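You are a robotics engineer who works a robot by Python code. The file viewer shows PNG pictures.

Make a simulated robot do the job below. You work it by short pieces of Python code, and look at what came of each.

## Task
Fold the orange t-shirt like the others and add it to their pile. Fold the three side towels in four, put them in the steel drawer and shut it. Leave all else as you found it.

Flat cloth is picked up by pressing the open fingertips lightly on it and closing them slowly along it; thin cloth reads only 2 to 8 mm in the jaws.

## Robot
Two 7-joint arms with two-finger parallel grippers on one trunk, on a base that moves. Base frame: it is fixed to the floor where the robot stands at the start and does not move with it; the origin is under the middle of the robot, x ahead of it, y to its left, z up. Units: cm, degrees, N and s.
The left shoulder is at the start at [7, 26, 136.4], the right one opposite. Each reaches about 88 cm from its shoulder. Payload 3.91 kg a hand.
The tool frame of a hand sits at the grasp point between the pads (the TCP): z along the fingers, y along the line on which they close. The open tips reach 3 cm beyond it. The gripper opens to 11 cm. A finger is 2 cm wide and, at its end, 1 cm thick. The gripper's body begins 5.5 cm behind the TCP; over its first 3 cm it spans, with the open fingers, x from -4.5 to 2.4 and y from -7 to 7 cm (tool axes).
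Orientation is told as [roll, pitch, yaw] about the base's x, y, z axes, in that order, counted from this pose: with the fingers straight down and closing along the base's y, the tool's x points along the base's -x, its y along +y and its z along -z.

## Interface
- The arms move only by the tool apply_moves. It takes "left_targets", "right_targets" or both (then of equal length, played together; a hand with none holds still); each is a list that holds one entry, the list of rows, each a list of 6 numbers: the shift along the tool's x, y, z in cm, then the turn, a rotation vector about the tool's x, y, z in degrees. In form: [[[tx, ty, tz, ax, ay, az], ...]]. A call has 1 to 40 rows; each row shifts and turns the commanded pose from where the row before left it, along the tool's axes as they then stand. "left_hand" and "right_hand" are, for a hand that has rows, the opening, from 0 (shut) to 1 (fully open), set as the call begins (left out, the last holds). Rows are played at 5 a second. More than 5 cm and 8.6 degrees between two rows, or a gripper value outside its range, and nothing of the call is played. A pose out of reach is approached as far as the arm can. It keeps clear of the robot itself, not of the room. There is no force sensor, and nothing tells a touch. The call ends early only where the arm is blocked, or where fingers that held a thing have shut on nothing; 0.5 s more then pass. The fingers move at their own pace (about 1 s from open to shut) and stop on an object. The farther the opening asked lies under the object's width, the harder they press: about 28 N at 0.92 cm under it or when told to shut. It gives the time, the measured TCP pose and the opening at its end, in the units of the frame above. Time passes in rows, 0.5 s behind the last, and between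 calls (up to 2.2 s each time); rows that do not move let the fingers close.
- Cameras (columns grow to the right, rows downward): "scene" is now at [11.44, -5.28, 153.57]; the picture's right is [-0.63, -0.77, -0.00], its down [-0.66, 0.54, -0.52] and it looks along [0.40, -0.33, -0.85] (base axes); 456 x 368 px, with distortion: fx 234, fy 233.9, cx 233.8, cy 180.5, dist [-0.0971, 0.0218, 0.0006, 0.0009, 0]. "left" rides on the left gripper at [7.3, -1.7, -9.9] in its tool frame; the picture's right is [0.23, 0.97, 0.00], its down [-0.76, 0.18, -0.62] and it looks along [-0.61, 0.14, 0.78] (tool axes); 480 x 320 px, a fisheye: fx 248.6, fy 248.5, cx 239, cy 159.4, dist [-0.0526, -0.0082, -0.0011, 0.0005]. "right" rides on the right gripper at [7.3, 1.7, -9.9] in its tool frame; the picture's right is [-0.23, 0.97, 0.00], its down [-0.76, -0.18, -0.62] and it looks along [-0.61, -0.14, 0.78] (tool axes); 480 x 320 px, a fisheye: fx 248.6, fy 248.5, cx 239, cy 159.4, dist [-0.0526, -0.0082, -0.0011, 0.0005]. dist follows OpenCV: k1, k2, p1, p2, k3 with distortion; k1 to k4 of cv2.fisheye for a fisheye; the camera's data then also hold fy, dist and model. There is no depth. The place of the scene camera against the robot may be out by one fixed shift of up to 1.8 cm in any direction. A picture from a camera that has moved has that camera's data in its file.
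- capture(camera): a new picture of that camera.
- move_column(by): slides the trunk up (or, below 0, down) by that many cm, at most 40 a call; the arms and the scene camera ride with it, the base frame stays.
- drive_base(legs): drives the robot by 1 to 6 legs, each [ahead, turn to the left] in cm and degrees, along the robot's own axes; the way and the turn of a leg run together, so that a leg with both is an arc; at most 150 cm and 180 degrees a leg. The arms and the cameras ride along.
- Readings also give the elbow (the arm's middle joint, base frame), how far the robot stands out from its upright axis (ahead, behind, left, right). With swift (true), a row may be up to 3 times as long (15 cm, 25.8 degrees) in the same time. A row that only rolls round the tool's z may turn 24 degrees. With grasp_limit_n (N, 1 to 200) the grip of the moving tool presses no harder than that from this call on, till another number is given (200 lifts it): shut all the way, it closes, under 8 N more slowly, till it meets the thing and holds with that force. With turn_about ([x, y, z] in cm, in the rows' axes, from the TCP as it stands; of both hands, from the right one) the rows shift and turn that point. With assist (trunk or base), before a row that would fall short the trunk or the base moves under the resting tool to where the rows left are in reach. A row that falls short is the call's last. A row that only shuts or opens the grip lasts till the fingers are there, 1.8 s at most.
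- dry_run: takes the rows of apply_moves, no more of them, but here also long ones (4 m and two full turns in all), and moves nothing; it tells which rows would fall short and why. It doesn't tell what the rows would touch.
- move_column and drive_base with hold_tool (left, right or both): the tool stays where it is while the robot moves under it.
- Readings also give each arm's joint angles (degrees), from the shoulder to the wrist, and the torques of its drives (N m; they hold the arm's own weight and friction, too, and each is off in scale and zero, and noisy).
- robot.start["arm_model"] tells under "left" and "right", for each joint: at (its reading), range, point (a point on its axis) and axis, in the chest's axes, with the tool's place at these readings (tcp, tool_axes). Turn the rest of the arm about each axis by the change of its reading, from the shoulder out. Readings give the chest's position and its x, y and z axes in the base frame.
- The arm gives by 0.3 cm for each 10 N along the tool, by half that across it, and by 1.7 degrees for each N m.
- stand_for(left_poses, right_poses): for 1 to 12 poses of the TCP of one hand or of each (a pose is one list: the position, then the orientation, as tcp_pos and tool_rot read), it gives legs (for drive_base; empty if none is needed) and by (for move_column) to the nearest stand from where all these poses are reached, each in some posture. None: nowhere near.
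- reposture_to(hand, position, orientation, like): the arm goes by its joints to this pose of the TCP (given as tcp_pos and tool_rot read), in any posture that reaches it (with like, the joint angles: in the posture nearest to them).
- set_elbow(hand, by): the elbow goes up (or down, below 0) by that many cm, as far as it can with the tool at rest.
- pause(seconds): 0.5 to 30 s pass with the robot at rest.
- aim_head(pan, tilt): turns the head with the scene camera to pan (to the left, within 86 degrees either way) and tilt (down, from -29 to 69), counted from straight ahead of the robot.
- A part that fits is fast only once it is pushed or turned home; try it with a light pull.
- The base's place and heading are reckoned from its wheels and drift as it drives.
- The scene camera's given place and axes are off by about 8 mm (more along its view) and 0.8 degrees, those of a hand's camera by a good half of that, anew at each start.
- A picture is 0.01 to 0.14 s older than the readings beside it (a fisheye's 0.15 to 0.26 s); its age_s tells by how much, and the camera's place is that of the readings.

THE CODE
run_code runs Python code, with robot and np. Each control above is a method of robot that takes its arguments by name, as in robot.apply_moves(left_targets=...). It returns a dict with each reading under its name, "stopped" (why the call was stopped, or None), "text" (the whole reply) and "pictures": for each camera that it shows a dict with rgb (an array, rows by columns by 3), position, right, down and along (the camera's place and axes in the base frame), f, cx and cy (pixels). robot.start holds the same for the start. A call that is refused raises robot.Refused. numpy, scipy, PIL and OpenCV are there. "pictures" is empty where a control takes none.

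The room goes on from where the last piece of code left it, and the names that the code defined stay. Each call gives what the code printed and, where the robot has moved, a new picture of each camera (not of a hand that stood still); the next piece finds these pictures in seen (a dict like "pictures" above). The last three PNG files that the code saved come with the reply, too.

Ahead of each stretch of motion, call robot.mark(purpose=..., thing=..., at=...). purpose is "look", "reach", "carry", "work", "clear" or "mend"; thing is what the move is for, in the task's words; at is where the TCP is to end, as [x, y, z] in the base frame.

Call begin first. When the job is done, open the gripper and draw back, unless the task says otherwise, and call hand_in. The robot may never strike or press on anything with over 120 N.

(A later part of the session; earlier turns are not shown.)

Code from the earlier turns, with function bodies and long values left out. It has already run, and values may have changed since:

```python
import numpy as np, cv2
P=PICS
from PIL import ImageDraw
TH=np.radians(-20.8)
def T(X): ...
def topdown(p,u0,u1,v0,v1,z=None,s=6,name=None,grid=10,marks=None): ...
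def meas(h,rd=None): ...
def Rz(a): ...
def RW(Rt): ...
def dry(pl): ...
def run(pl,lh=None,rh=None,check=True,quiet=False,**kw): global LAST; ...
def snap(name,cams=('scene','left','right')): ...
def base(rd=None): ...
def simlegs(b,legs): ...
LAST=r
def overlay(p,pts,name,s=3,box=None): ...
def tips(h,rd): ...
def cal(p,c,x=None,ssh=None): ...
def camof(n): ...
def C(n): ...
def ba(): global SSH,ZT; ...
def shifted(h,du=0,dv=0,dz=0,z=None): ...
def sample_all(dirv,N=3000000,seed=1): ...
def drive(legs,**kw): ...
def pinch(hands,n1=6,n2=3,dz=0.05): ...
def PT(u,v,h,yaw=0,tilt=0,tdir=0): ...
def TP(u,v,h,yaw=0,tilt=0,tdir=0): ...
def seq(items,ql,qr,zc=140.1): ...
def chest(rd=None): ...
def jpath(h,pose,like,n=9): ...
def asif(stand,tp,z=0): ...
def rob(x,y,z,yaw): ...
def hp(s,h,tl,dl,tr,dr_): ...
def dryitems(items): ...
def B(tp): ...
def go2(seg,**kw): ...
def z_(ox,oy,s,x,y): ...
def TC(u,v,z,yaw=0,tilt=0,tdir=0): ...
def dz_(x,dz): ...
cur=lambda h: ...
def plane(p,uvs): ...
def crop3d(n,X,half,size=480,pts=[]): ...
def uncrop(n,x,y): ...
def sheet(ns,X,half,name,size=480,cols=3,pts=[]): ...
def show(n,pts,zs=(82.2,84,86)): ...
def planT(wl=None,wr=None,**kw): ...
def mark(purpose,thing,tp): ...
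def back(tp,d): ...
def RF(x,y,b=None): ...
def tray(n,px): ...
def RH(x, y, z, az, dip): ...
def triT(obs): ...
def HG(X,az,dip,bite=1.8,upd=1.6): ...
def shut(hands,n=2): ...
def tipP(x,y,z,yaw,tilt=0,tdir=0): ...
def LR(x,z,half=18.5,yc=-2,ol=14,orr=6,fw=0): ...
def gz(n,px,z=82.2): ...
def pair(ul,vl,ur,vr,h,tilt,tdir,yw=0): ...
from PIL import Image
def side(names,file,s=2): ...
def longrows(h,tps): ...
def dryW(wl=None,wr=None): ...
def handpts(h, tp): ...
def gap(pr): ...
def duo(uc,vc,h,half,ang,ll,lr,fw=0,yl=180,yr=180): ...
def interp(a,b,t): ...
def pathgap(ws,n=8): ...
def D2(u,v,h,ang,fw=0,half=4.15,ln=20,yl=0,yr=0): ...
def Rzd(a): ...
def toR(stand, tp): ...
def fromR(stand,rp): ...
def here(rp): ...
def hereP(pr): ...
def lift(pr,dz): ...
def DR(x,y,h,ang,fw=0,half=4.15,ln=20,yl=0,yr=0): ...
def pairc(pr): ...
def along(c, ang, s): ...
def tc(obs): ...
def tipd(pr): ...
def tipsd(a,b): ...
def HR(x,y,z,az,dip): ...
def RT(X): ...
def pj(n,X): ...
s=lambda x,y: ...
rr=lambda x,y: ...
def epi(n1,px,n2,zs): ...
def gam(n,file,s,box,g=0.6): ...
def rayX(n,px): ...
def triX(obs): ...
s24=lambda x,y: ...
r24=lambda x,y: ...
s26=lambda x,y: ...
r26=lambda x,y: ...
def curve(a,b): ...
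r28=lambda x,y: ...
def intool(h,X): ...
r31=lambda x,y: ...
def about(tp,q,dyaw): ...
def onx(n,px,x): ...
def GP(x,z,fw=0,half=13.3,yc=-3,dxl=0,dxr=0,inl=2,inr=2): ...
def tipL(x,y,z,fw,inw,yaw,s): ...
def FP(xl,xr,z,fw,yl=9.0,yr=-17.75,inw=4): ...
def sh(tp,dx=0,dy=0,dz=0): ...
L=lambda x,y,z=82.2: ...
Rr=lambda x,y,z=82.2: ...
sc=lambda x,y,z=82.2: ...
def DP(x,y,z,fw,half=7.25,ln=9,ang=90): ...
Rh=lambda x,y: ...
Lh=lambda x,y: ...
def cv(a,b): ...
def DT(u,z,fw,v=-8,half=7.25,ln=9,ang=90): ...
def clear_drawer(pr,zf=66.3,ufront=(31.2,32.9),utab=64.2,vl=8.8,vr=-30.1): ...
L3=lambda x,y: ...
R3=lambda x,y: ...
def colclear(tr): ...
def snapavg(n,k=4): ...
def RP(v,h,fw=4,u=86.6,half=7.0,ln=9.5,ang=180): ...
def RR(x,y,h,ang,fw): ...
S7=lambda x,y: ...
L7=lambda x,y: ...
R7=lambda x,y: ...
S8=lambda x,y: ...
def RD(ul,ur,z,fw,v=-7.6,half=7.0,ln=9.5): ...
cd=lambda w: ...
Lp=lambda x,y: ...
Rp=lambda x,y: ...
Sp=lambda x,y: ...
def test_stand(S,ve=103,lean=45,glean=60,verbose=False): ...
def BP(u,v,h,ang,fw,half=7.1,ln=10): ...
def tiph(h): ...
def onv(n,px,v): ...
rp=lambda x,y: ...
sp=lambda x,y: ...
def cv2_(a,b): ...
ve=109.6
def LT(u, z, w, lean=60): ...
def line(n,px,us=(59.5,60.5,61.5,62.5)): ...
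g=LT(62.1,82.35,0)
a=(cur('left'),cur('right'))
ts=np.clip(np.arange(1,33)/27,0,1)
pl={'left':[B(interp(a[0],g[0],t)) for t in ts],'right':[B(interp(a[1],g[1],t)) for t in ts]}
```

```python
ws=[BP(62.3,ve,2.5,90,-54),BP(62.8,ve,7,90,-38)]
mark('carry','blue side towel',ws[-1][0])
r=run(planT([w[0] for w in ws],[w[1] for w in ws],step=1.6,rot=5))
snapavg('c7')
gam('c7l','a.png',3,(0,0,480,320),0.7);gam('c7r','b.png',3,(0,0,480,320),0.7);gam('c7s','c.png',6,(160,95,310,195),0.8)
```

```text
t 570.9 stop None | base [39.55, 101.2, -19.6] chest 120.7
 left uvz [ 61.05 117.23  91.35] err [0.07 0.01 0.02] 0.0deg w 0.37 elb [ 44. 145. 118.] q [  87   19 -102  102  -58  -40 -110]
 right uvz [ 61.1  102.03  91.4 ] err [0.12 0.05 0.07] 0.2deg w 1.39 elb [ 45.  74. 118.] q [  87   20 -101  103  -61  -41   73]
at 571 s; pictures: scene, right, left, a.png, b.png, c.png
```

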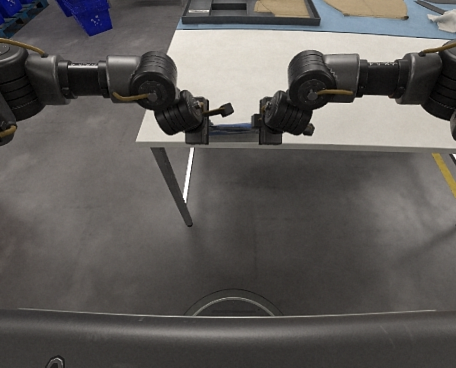

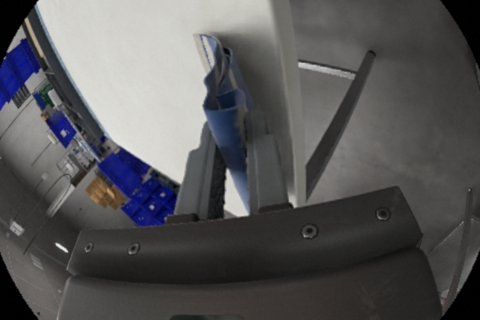

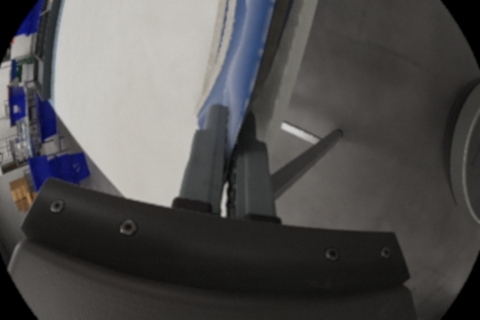

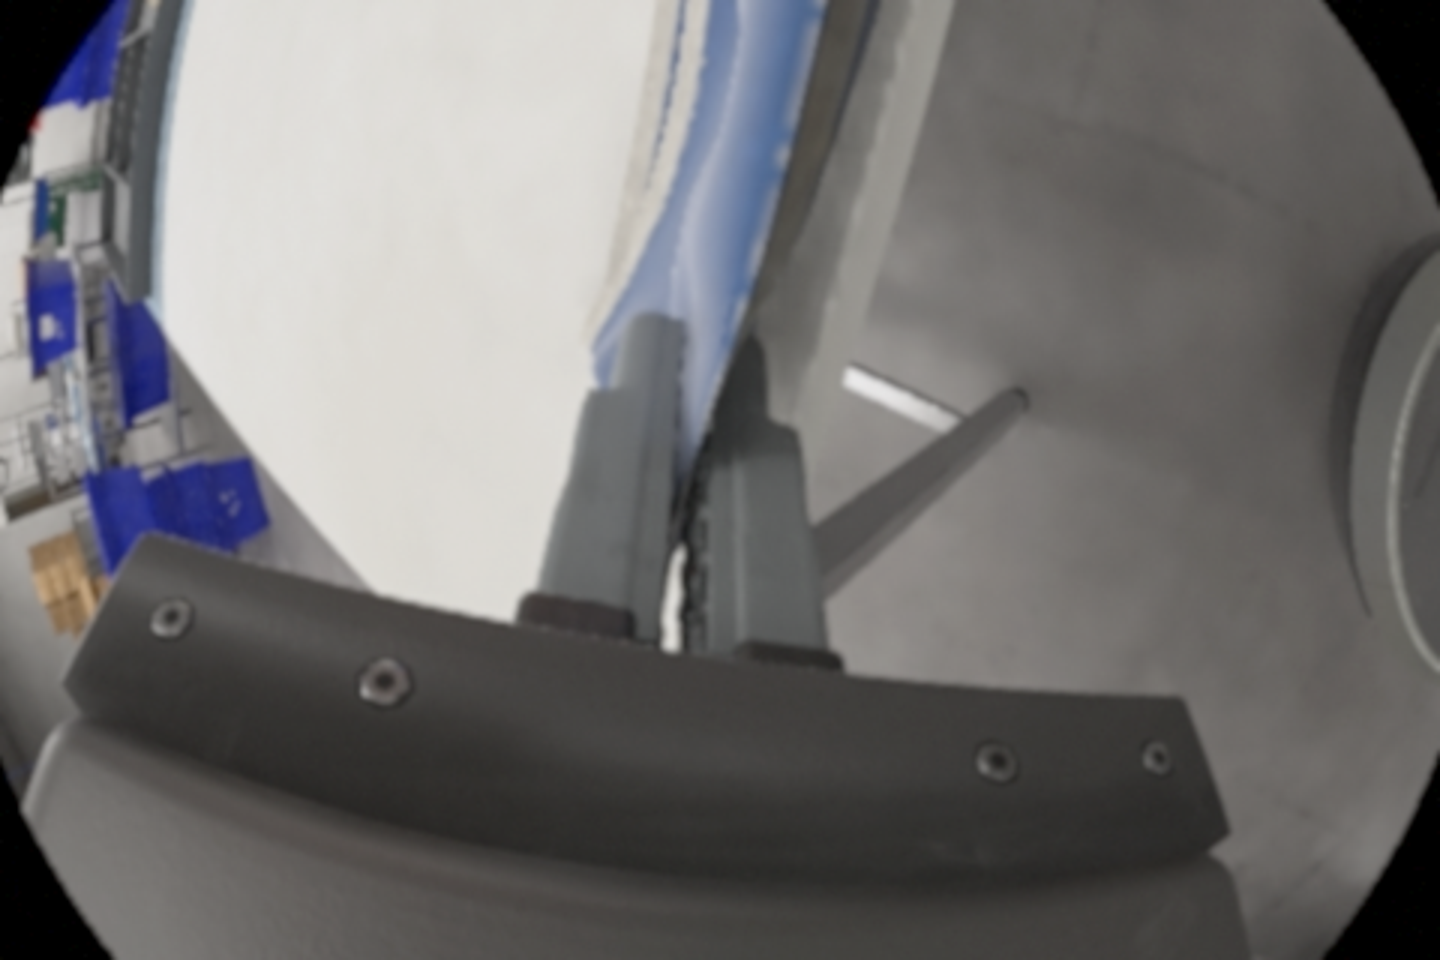

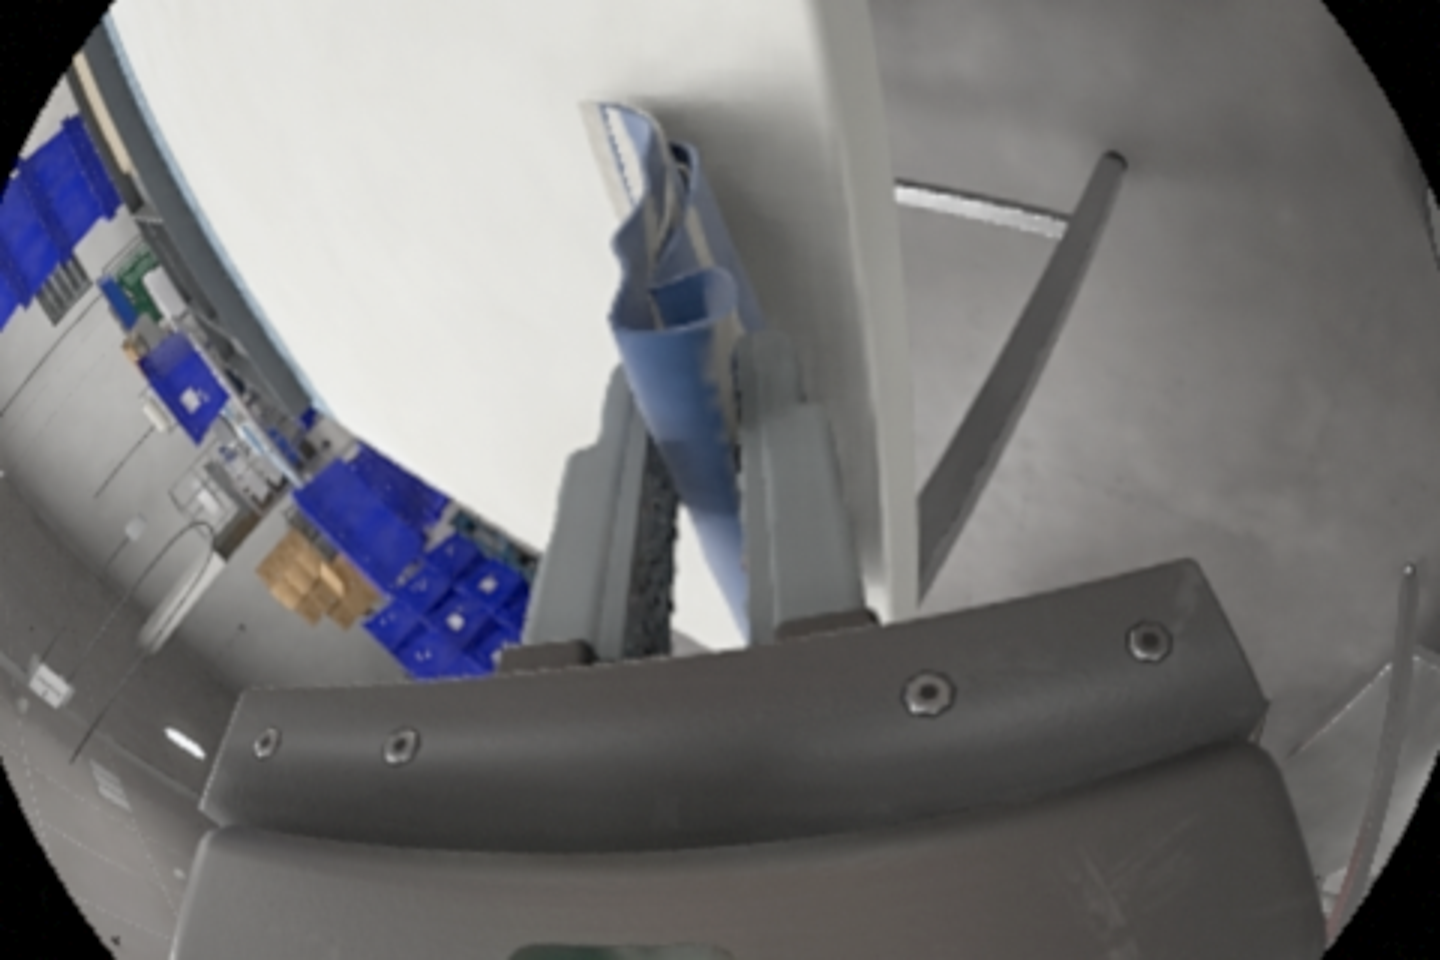

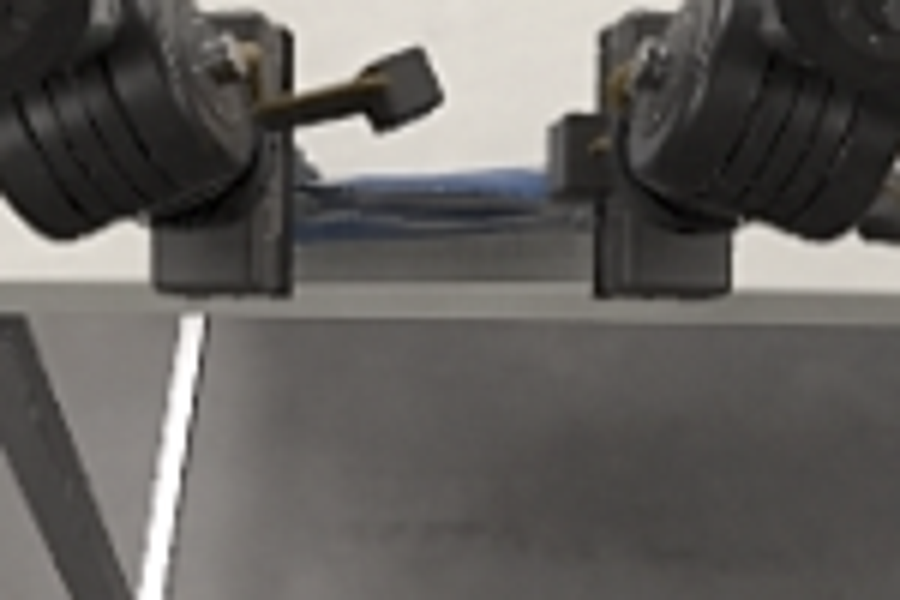

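```python
ws=[BP(62.5,ve,12.5,90,-20),DR(54,-1,15.5,89,-4,7.1,10),DR(42,-2.5,15.5,90,8,7.1,10),DR(32,-3,15,90,17,7.1,10)]
print(pathgap([(cur('left'),cur('right'))]+ws))
mark('carry','blue side towel',ws[-1][0])
r=run(planT([w[0] for w in ws],[w[1] for w in ws],step=2.6,rot=5))
snapavg('c8')
gam('c8l','a.png',3,(0,0,480,320),0.7);gam('c8r','b.png',3,(0,0,480,320),0.7);gam('c8s','c.png',4,(110,110,360,310),0.7)
```

```text
3.8
t 574.8 stop None | base [39.55, 101.2, -19.6] chest 120.8
 left uvz [ 33.91 113.93  99.88] err [ 0.12 -0.03  0.05] 0.2deg w 0.37 elb [ 44. 142. 128.] q [102  15 -95 126 -66  19 -63]
 right uvz [34.27 98.72 99.9 ] err [0.15 0.   0.07] 0.2deg w 0.54 elb [ 43.  70. 129.] q [103  25 -98 132 -65  20 112]
at 575 s; pictures: scene, right, left, a.png, b.png, c.png
```

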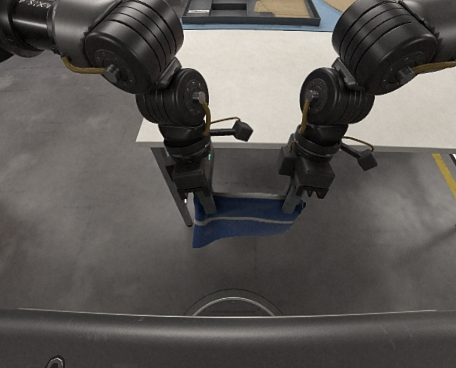

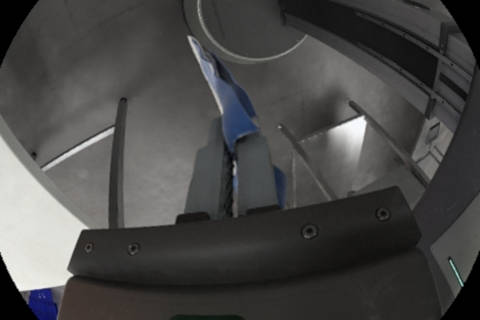

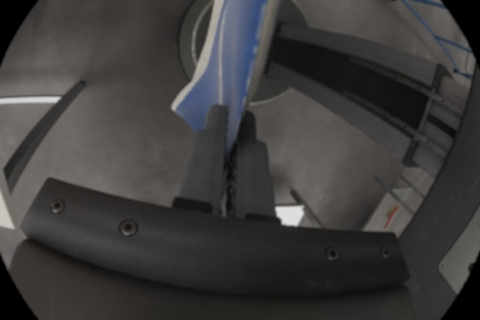

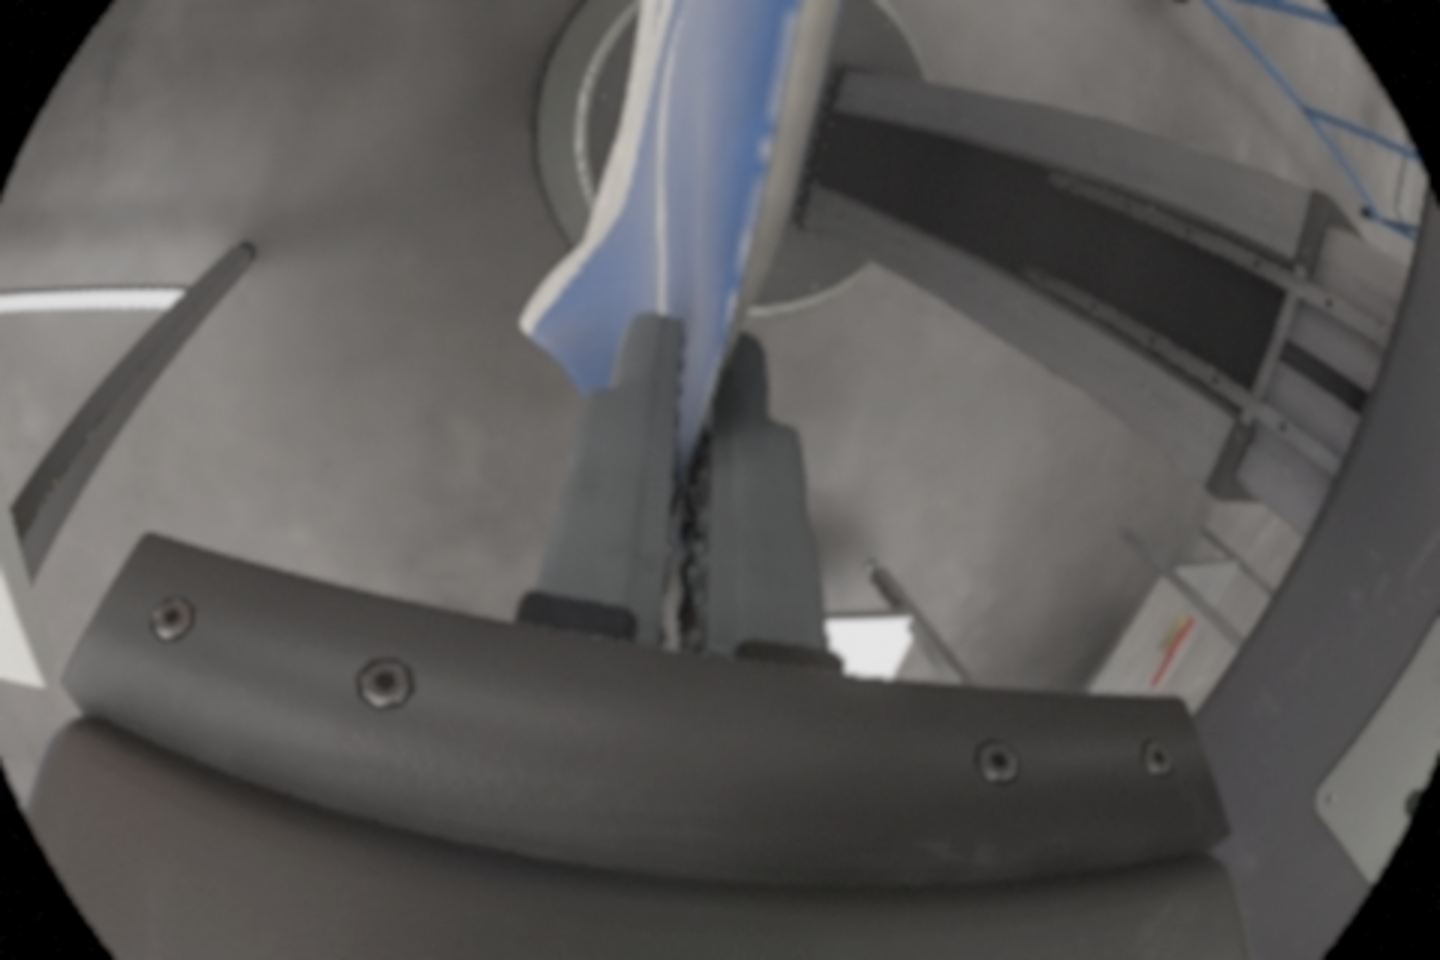

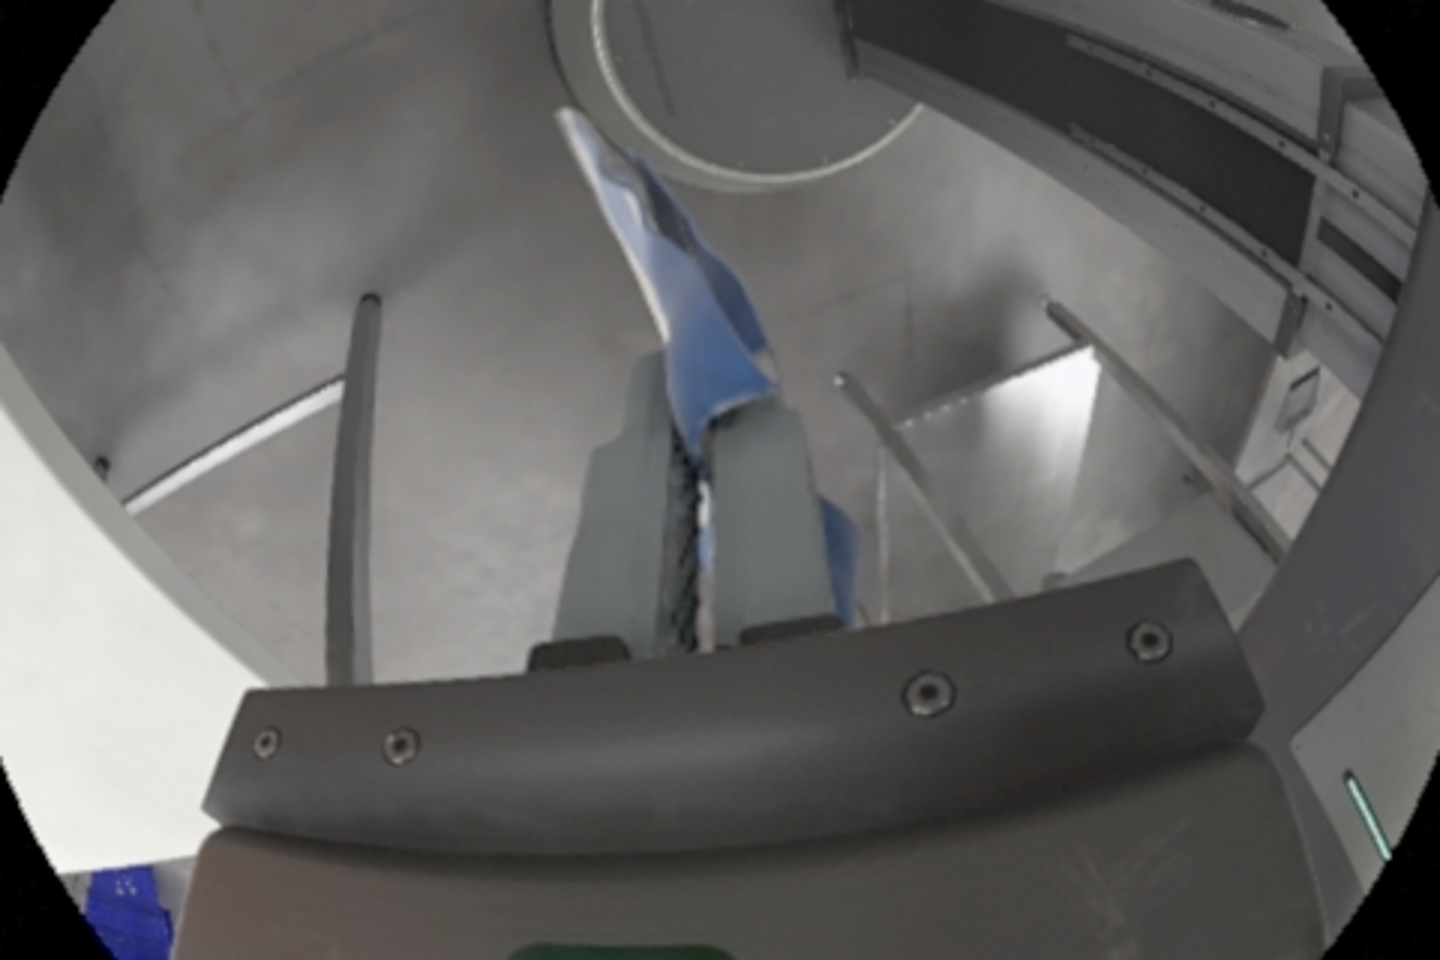

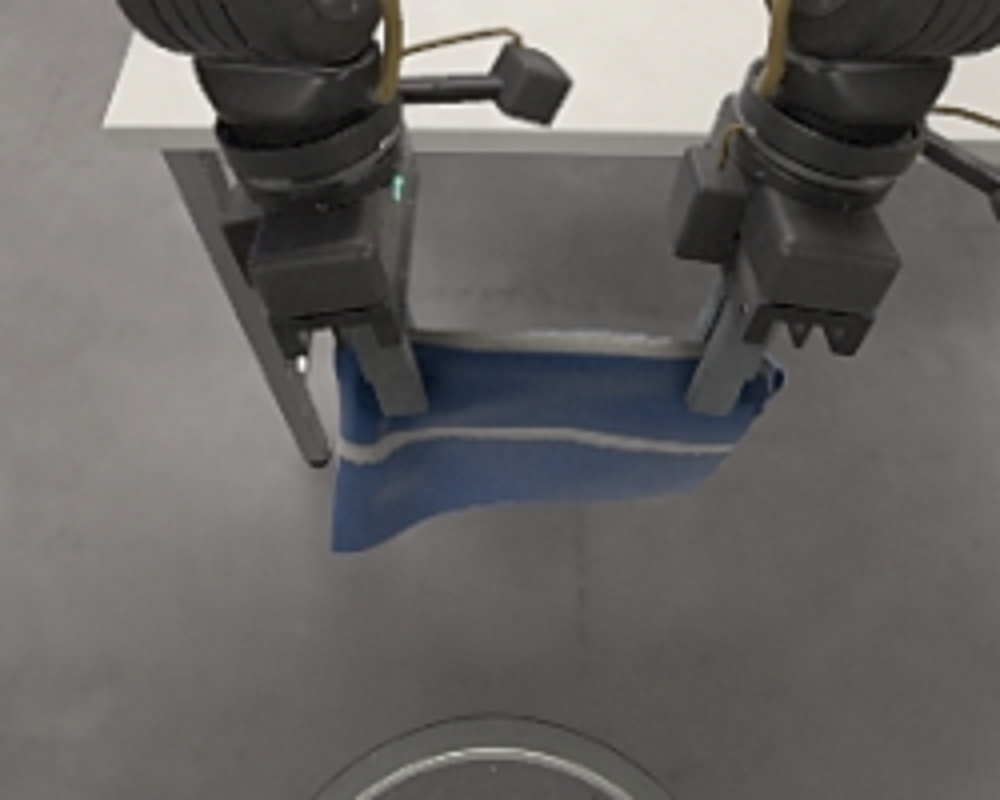

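```python
from scipy.optimize import fsolve
b=base();goal=np.array([-4.3,-4.5,0.0])
best=[]
for a1 in (-10,0,10):
  for a3 in (0,10,15,20,25):
    def f(x):
        legs=[(a1,x[0]),(x[1],0),(a3,-b[2]-x[0])]
        return simlegs(b,legs)[-1][:2]-goal[:2]
    x=fsolve(f,[-92,100]);legs=[(a1,x[0]),(x[1],0),(a3,-b[2]-x[0])]
    tr=simlegs(b,legs)
    # least distance of base axis to the drawer (handle included)
    dd=min(np.hypot(max(26-u,0),max(v-11,-32-v,0)) for u,v,h in tr)
    print(a1,a3,np.round(legs,1).tolist(),'col',round(colclear(tr),1),'axis',round(dd,1),'umin',tr[:,0].min().round(1))
print(LAST['stands out'])
```

```text
-10 0 [[-10.0, -90.7], [119.4, 0.0], [0.0, 89.5]] col 17.5 axis 30.3 umin -5.4
-10 10 [[-10.0, -93.9], [113.2, 0.0], [10.0, 92.7]] col 23.9 axis 30.3 umin -10.5
-10 15 [[-10.0, -95.5], [110.1, 0.0], [15.0, 94.3]] col 27.2 axis 30.3 umin -13.4
-10 20 [[-10.0, -97.2], [107.1, 0.0], [20.0, 96.0]] col 30.5 axis 30.3 umin -16.2
-10 25 [[-10.0, -98.9], [104.0, 0.0], [25.0, 97.7]] col 33.8 axis 30.3 umin -19.0
0 0 [[0.0, -93.9], [113.3, 0.0], [0.0, 92.7]] col 16.5 axis 29.5 umin -4.3
0 10 [[0.0, -97.2], [107.1, 0.0], [10.0, 96.0]] col 22.5 axis 30.3 umin -10.3
0 15 [[0.0, -99.0], [104.1, 0.0], [15.0, 97.8]] col 25.7 axis 30.3 umin -13.1
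0 20 [[0.0, -100.7], [101.1, 0.0], [20.0, 99.5]] col 28.9 axis 30.3 umin -15.8
0 25 [[0.0, -102.5], [98.1, 0.0], [25.0, 101.3]] col 32.1 axis 30.3 umin -18.4
10 0 [[10.0, -97.3], [107.2, 0.0], [0.0, 96.1]] col 15.6 axis 28.6 umin -4.3
10 10 [[10.0, -100.7], [101.2, 0.0], [10.0, 99.5]] col 21.2 axis 30.3 umin -10.1
10 15 [[10.0, -102.5], [98.2, 0.0], [15.0, 101.3]] col 24.2 axis 30.3 umin -12.8
10 20 [[10.0, -104.3], [95.3, 0.0], [20.0, 103.1]] col 27.3 axis 30.3 umin -15.4
10 25 [[10.0, -106.2], [92.3, 0.0], [25.0, 105.0]] col 30.4 axis 30.3 umin -17.9
[51.0, 28.0, 40.0, 46.0]
at 575 s; pictures: none, as the robot has not moved
```

```python
mark('carry','blue side towel',RD(27.7,27.7,97,17,half=7.1,ln=10)[0])
r=drive([(0,-99.0),(104.1,0),(15,97.8)])
snapavg('d0')
gam('d0s','a.png',3,(60,20,420,330),0.7);side(['d0l','d0r'],'b.png',2)
```

```text
t 589.3 stop None | base [-9.23, -2.67, -21.9] chest 120.8
 left uvz [25.8  -1.78 99.89] err [0. 0. 0.] 0.0deg w 0.34 elb [ 37.  26. 128.] q [102  15 -95 126 -66  19 -63]
 right uvz [ 25.57 -16.99  99.85] err [0. 0. 0.] 0.0deg w 0.54 elb [ 33. -46. 128.] q [103  25 -98 132 -65  20 112]
base [-7.68 -5.77 -1.1 ]
at 590 s; pictures: scene, right, left, a.png, b.png
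```

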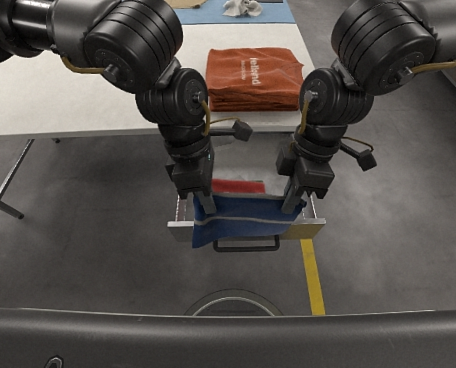

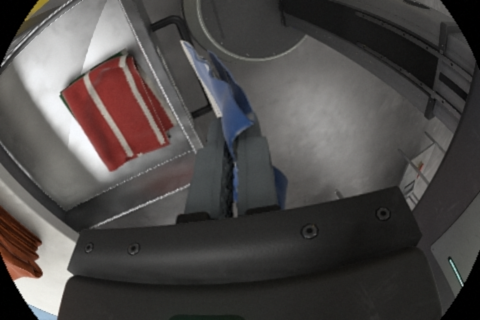

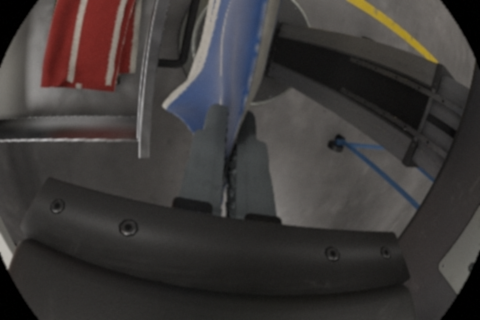

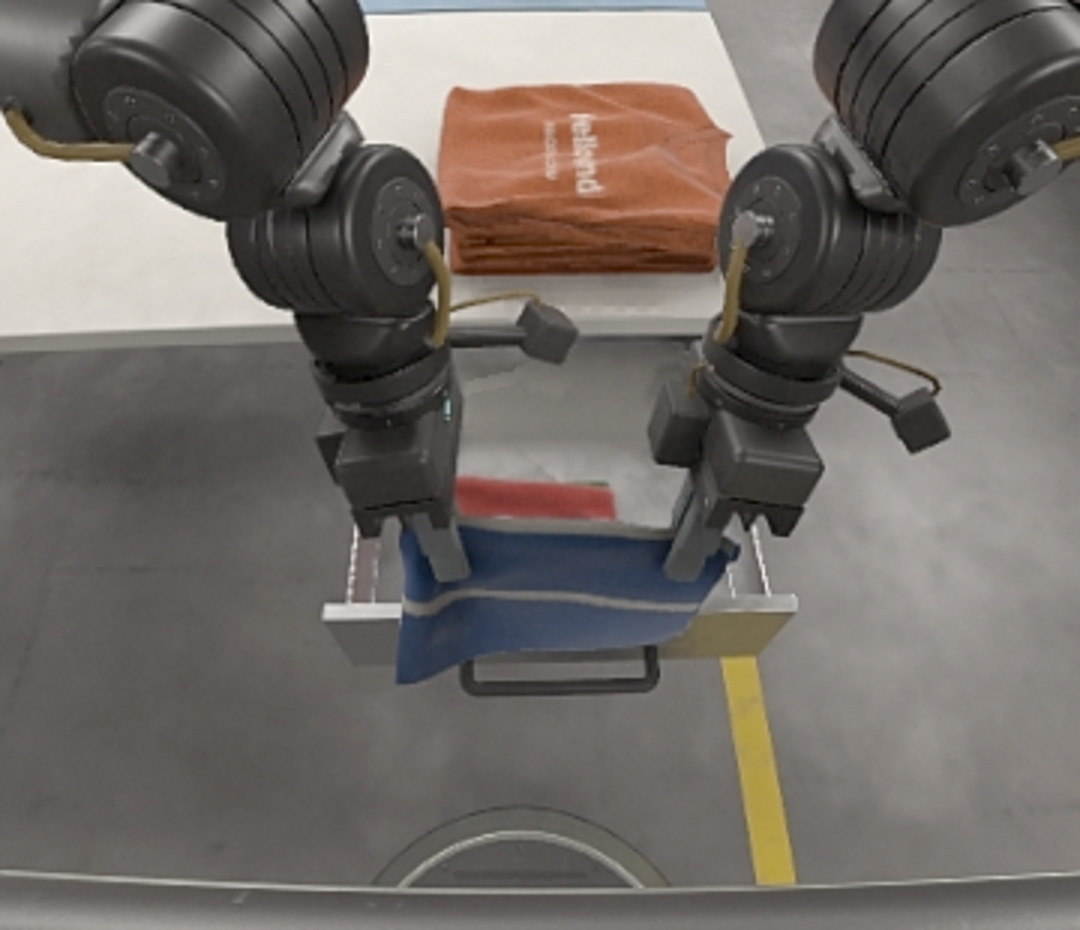

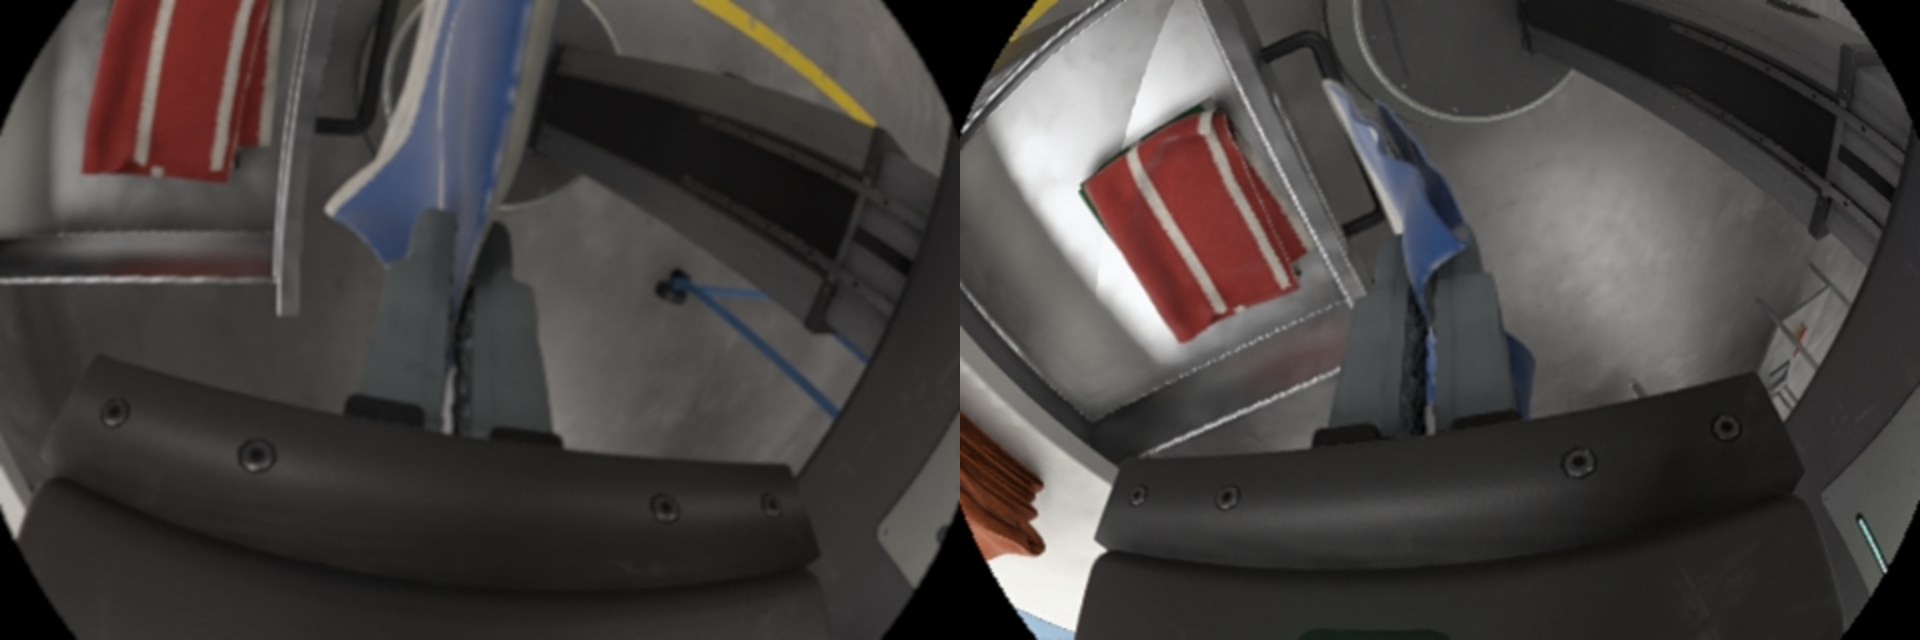

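```python
print('scene panel top',[gz('d0s',np.array(p)/3+[60,20],78.4).round(1) for p in [(325,603),(324,617),(797,595),(797,609)]])
print('scene handle',[gz('d0s',np.array(p)/3+[60,20],71).round(1) for p in [(468,688),(652,684)]])
print('scene table',[gz('d0s',np.array(p)/3+[60,20],82).round(1) for p in [(5,336),(290,323),(600,318),(700,317)]])
print('left panel',[gz('d0l',np.array(p)/2,78.4).round(1) for p in [(279,315),(297,315),(302,20),(318,20)]])
print('right panel',[gz('d0r',(np.array(p)-[960,0])/2,78.4).round(1) for p in [(1199,3),(1225,3),(1350,300),(1362,290)]])
print('tri red LF',triT([('d0l',(83/2,173/2)),('d0r',((1184-960)/2,343/2))]),'red LN',triT([('d0l',(231/2,183/2)),('d0r',((1298-960)/2,289/2))]))
print('handle',triT([('d0l',(316/2,125/2)),('d0r',((1343-960)/2,229/2))]))
topdown(C('d0r'),22,66,-36,16,z=70,s=16,name='a.png',grid=5)
topdown(C('d0l'),22,66,-36,16,z=70,s=16,name='b.png',grid=5)
topdown(C('d0r'),22,66,-36,16,z=78.4,s=16,name='c.png',grid=5)
```

```text
scene panel top [array([30.3, 10.9, 78.4]), array([29. , 10.8, 78.4]), array([ 30.4, -31.7,  78.4]), array([ 29. , -31.4,  78.4])]
scene handle [array([24.6, -1.6, 71. ]), array([ 24.7, -19. ,  71. ])]
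scene table [array([61.2, 51.7, 82. ]), array([61.7, 18.3, 82. ]), array([ 61.7, -15.8,  82. ]), array([ 61.8, -26.8,  82. ])]
left panel [array([29.9, 11.2, 78.4]), array([28.6, 11.2, 78.4]), array([30.6, -8.9, 78.4]), array([29.6, -9. , 78.4])]
right panel [array([ 30.3, -25.6,  78.4]), array([ 28.9, -24.8,  78.4]), array([29.9,  0.1, 78.4]), array([28.7, -0.4, 78.4])]
tri red LF (array([48.82,  2.86, 70.46]), array([0.11, 0.11])) red LN (array([35.17,  4.41, 68.64]), array([0.25, 0.25]))
handle (array([28.39, -1.08, 70.32]), array([0.13, 0.13]))
at 590 s; pictures: a.png, b.png, c.png
```

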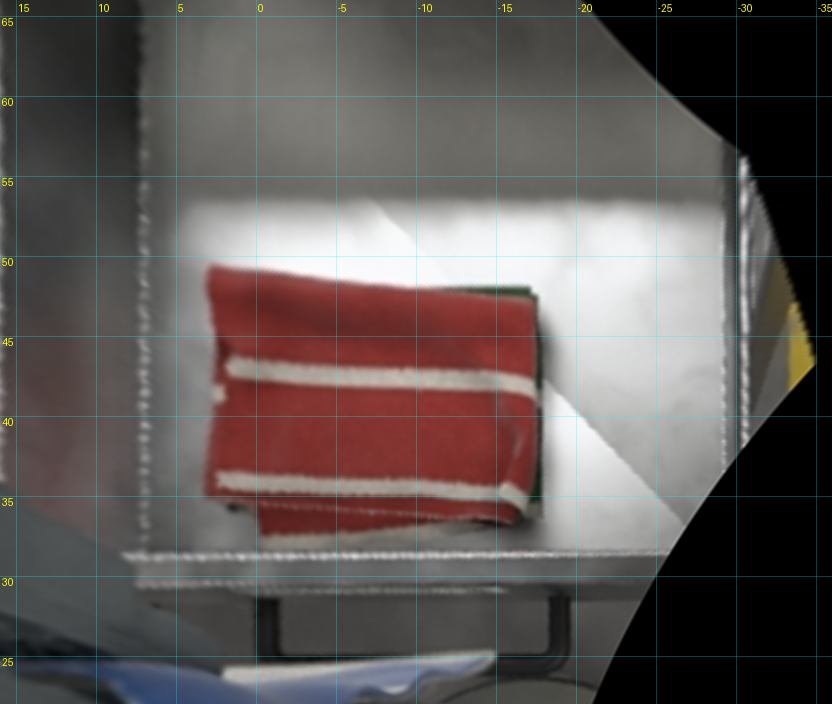

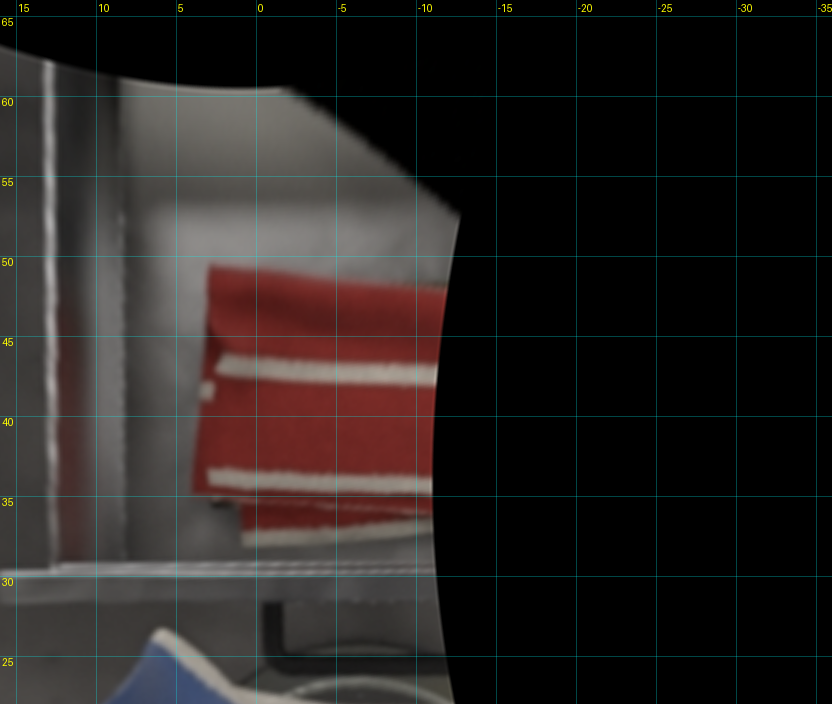

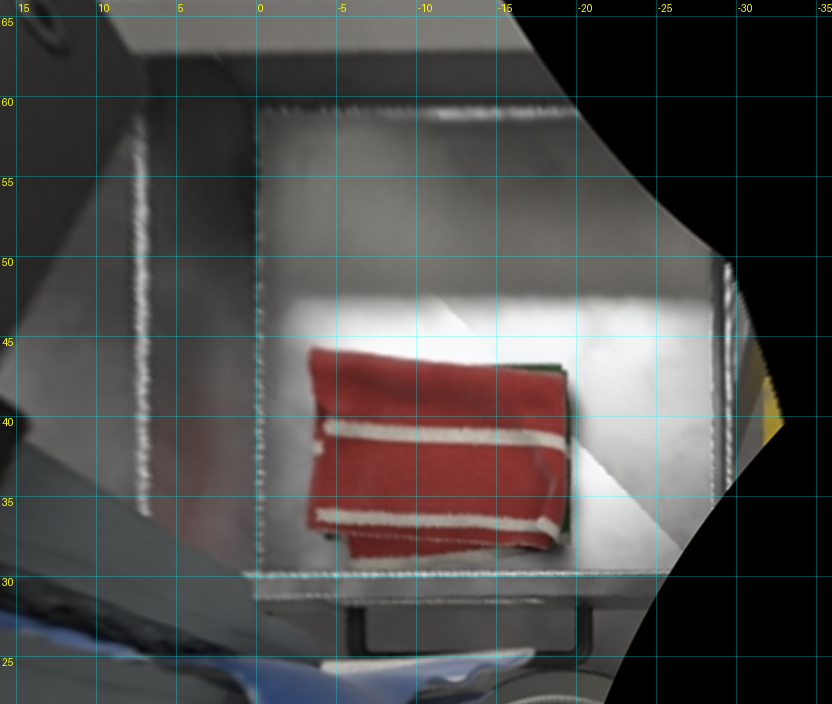

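```python
for v in (-18.5,-19.5,-20.5):
    print(v,onv('d0r',((1325-960)/2,80/2),v),onv('d0r',((1380-960)/2,103/2),v))
print('left top-half corner',[onv('d0l',(326/2,208/2),v) for v in (0,1,2)], 'bottom-half corner',triT([('d0s',(398/3+60,683/3+20)),('d0r',((1534-960)/2,365/2))]))
cd=lambda w:clear_drawer(w,ufront=(28.7,30.2),utab=62.0,vl=9.5,vr=-29.5)
RB=lambda u,z,fw:RD(u,u,z,fw,v=-7.4,half=7.1,ln=10)
comb=[RB(24.4,91,17),RB(25.0,86.6,17),RB(28.8,85.2,20),RB(34.8,82.9,23),RB(38.9,77.9,24),RB(42.1,74.9,24),RB(45.4,72.6,24)]
rel=[RB(45.9,72.7,24),RB(47.1,74.1,22),RB(47.7,77.2,18),RB(46.6,82,12),RB(43,90,6)]
for w in comb+rel: print(cd(w))
print(pathgap([(cur('left'),cur('right'))]+comb+rel))
print(dry(planT([w[0] for w in comb],[w[1] for w in comb],step=1.8)))
print(dry(planT([w[0] for w in comb+rel],[w[1] for w in comb+rel],step=3)))
```

```text
-18.5 [ 25.32 -18.5   82.52] [ 23.75 -18.5   89.03]
-19.5 [ 25.41 -19.5   85.97] [ 24.05 -19.5   91.6 ]
-20.5 [ 25.5  -20.5   89.41] [ 24.35 -20.5   94.18]
left top-half corner [array([27.98,  0.  , 88.08]), array([27.73,  1.  , 85.01]), array([27.49,  2.  , 81.94])] bottom-half corner (array([19.66,  1.75, 89.98]), array([0.03, 0.03]))
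{'panel': 10.9, 'table': 32.0, 'wl': 16.8, 'wr': 20.0, 'pile': 34.7}
{'panel': 6.4, 'table': 29.7, 'wl': 13.3, 'wr': 17.2, 'pile': 32.9}
{'panel': 5.2, 'table': 25.3, 'wl': 11.7, 'wr': 16.0, 'pile': 28.0}
{'panel': 5.2, 'table': 18.4, 'wl': 10.2, 'wr': 14.9, 'pile': 20.4}
{'panel': 5.4, 'table': 12.4, 'wl': 6.8, 'wr': 11.2, 'pile': 13.8}
{'panel': 8.6, 'table': 8.3, 'wl': 4.6, 'wr': 8.3, 'pile': 9.7}
{'panel': 11.9, 'table': 4.3, 'wl': 3.7, 'wr': 6.2, 'pile': 5.9}
{'panel': 12.4, 'table': 3.9, 'wl': 3.7, 'wr': 6.3, 'pile': 5.4}
{'panel': 13.6, 'table': 3.9, 'wl': 4.3, 'wr': 7.7, 'pile': 5.7}
{'panel': 14.1, 'table': 5.1, 'wl': 7.1, 'wr': 10.9, 'pile': 8.8}
{'panel': 13.4, 'table': 9.2, 'wl': 10.1, 'wr': 14.8, 'pile': 12.1}
{'panel': 14.6, 'table': 17.2, 'wl': 15.9, 'wr': 19.3, 'pile': 18.3}
3.8
every row is in reach
every row is in reach
at 590 s; pictures: scene
```

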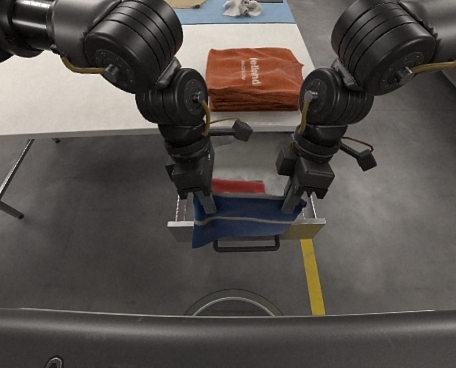

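```python
comb=[RB(23.8,91,17),RB(24.3,86.6,17),RB(28.8,85.2,20),RB(34.8,82.9,23),RB(38.9,77.9,24),RB(42.1,74.9,24),RB(45.2,72.7,24)]
mark('carry','blue side towel',comb[-1][0])
r=run(planT([w[0] for w in comb],[w[1] for w in comb],step=1.8))
snapavg('d1')
gam('d1s','c.png',5,(140,110,340,270),0.7);gam('d1l','a.png',3,(0,0,480,320),0.7);gam('d1r','b.png',3,(0,0,480,320),0.7)
```

```text
t 594.8 stop None | base [-9.23, -2.67, -22.0] chest 120.8
 left uvz [46.35  0.2  75.34] err [-0.05 -0.02 -0.06] 0.3deg w 0.34 elb [ 36.  14. 112.] q [  79   -5 -129   42  -60   44 -122]
 right uvz [ 46.37 -15.1   75.43] err [-0.03 -0.08  0.03] 0.3deg w 0.54 elb [ 35. -27. 112.] q [  79   -4 -129   42  -61   44   53]
at 595 s; pictures: scene, right, left, c.png, a.png, b.png
```

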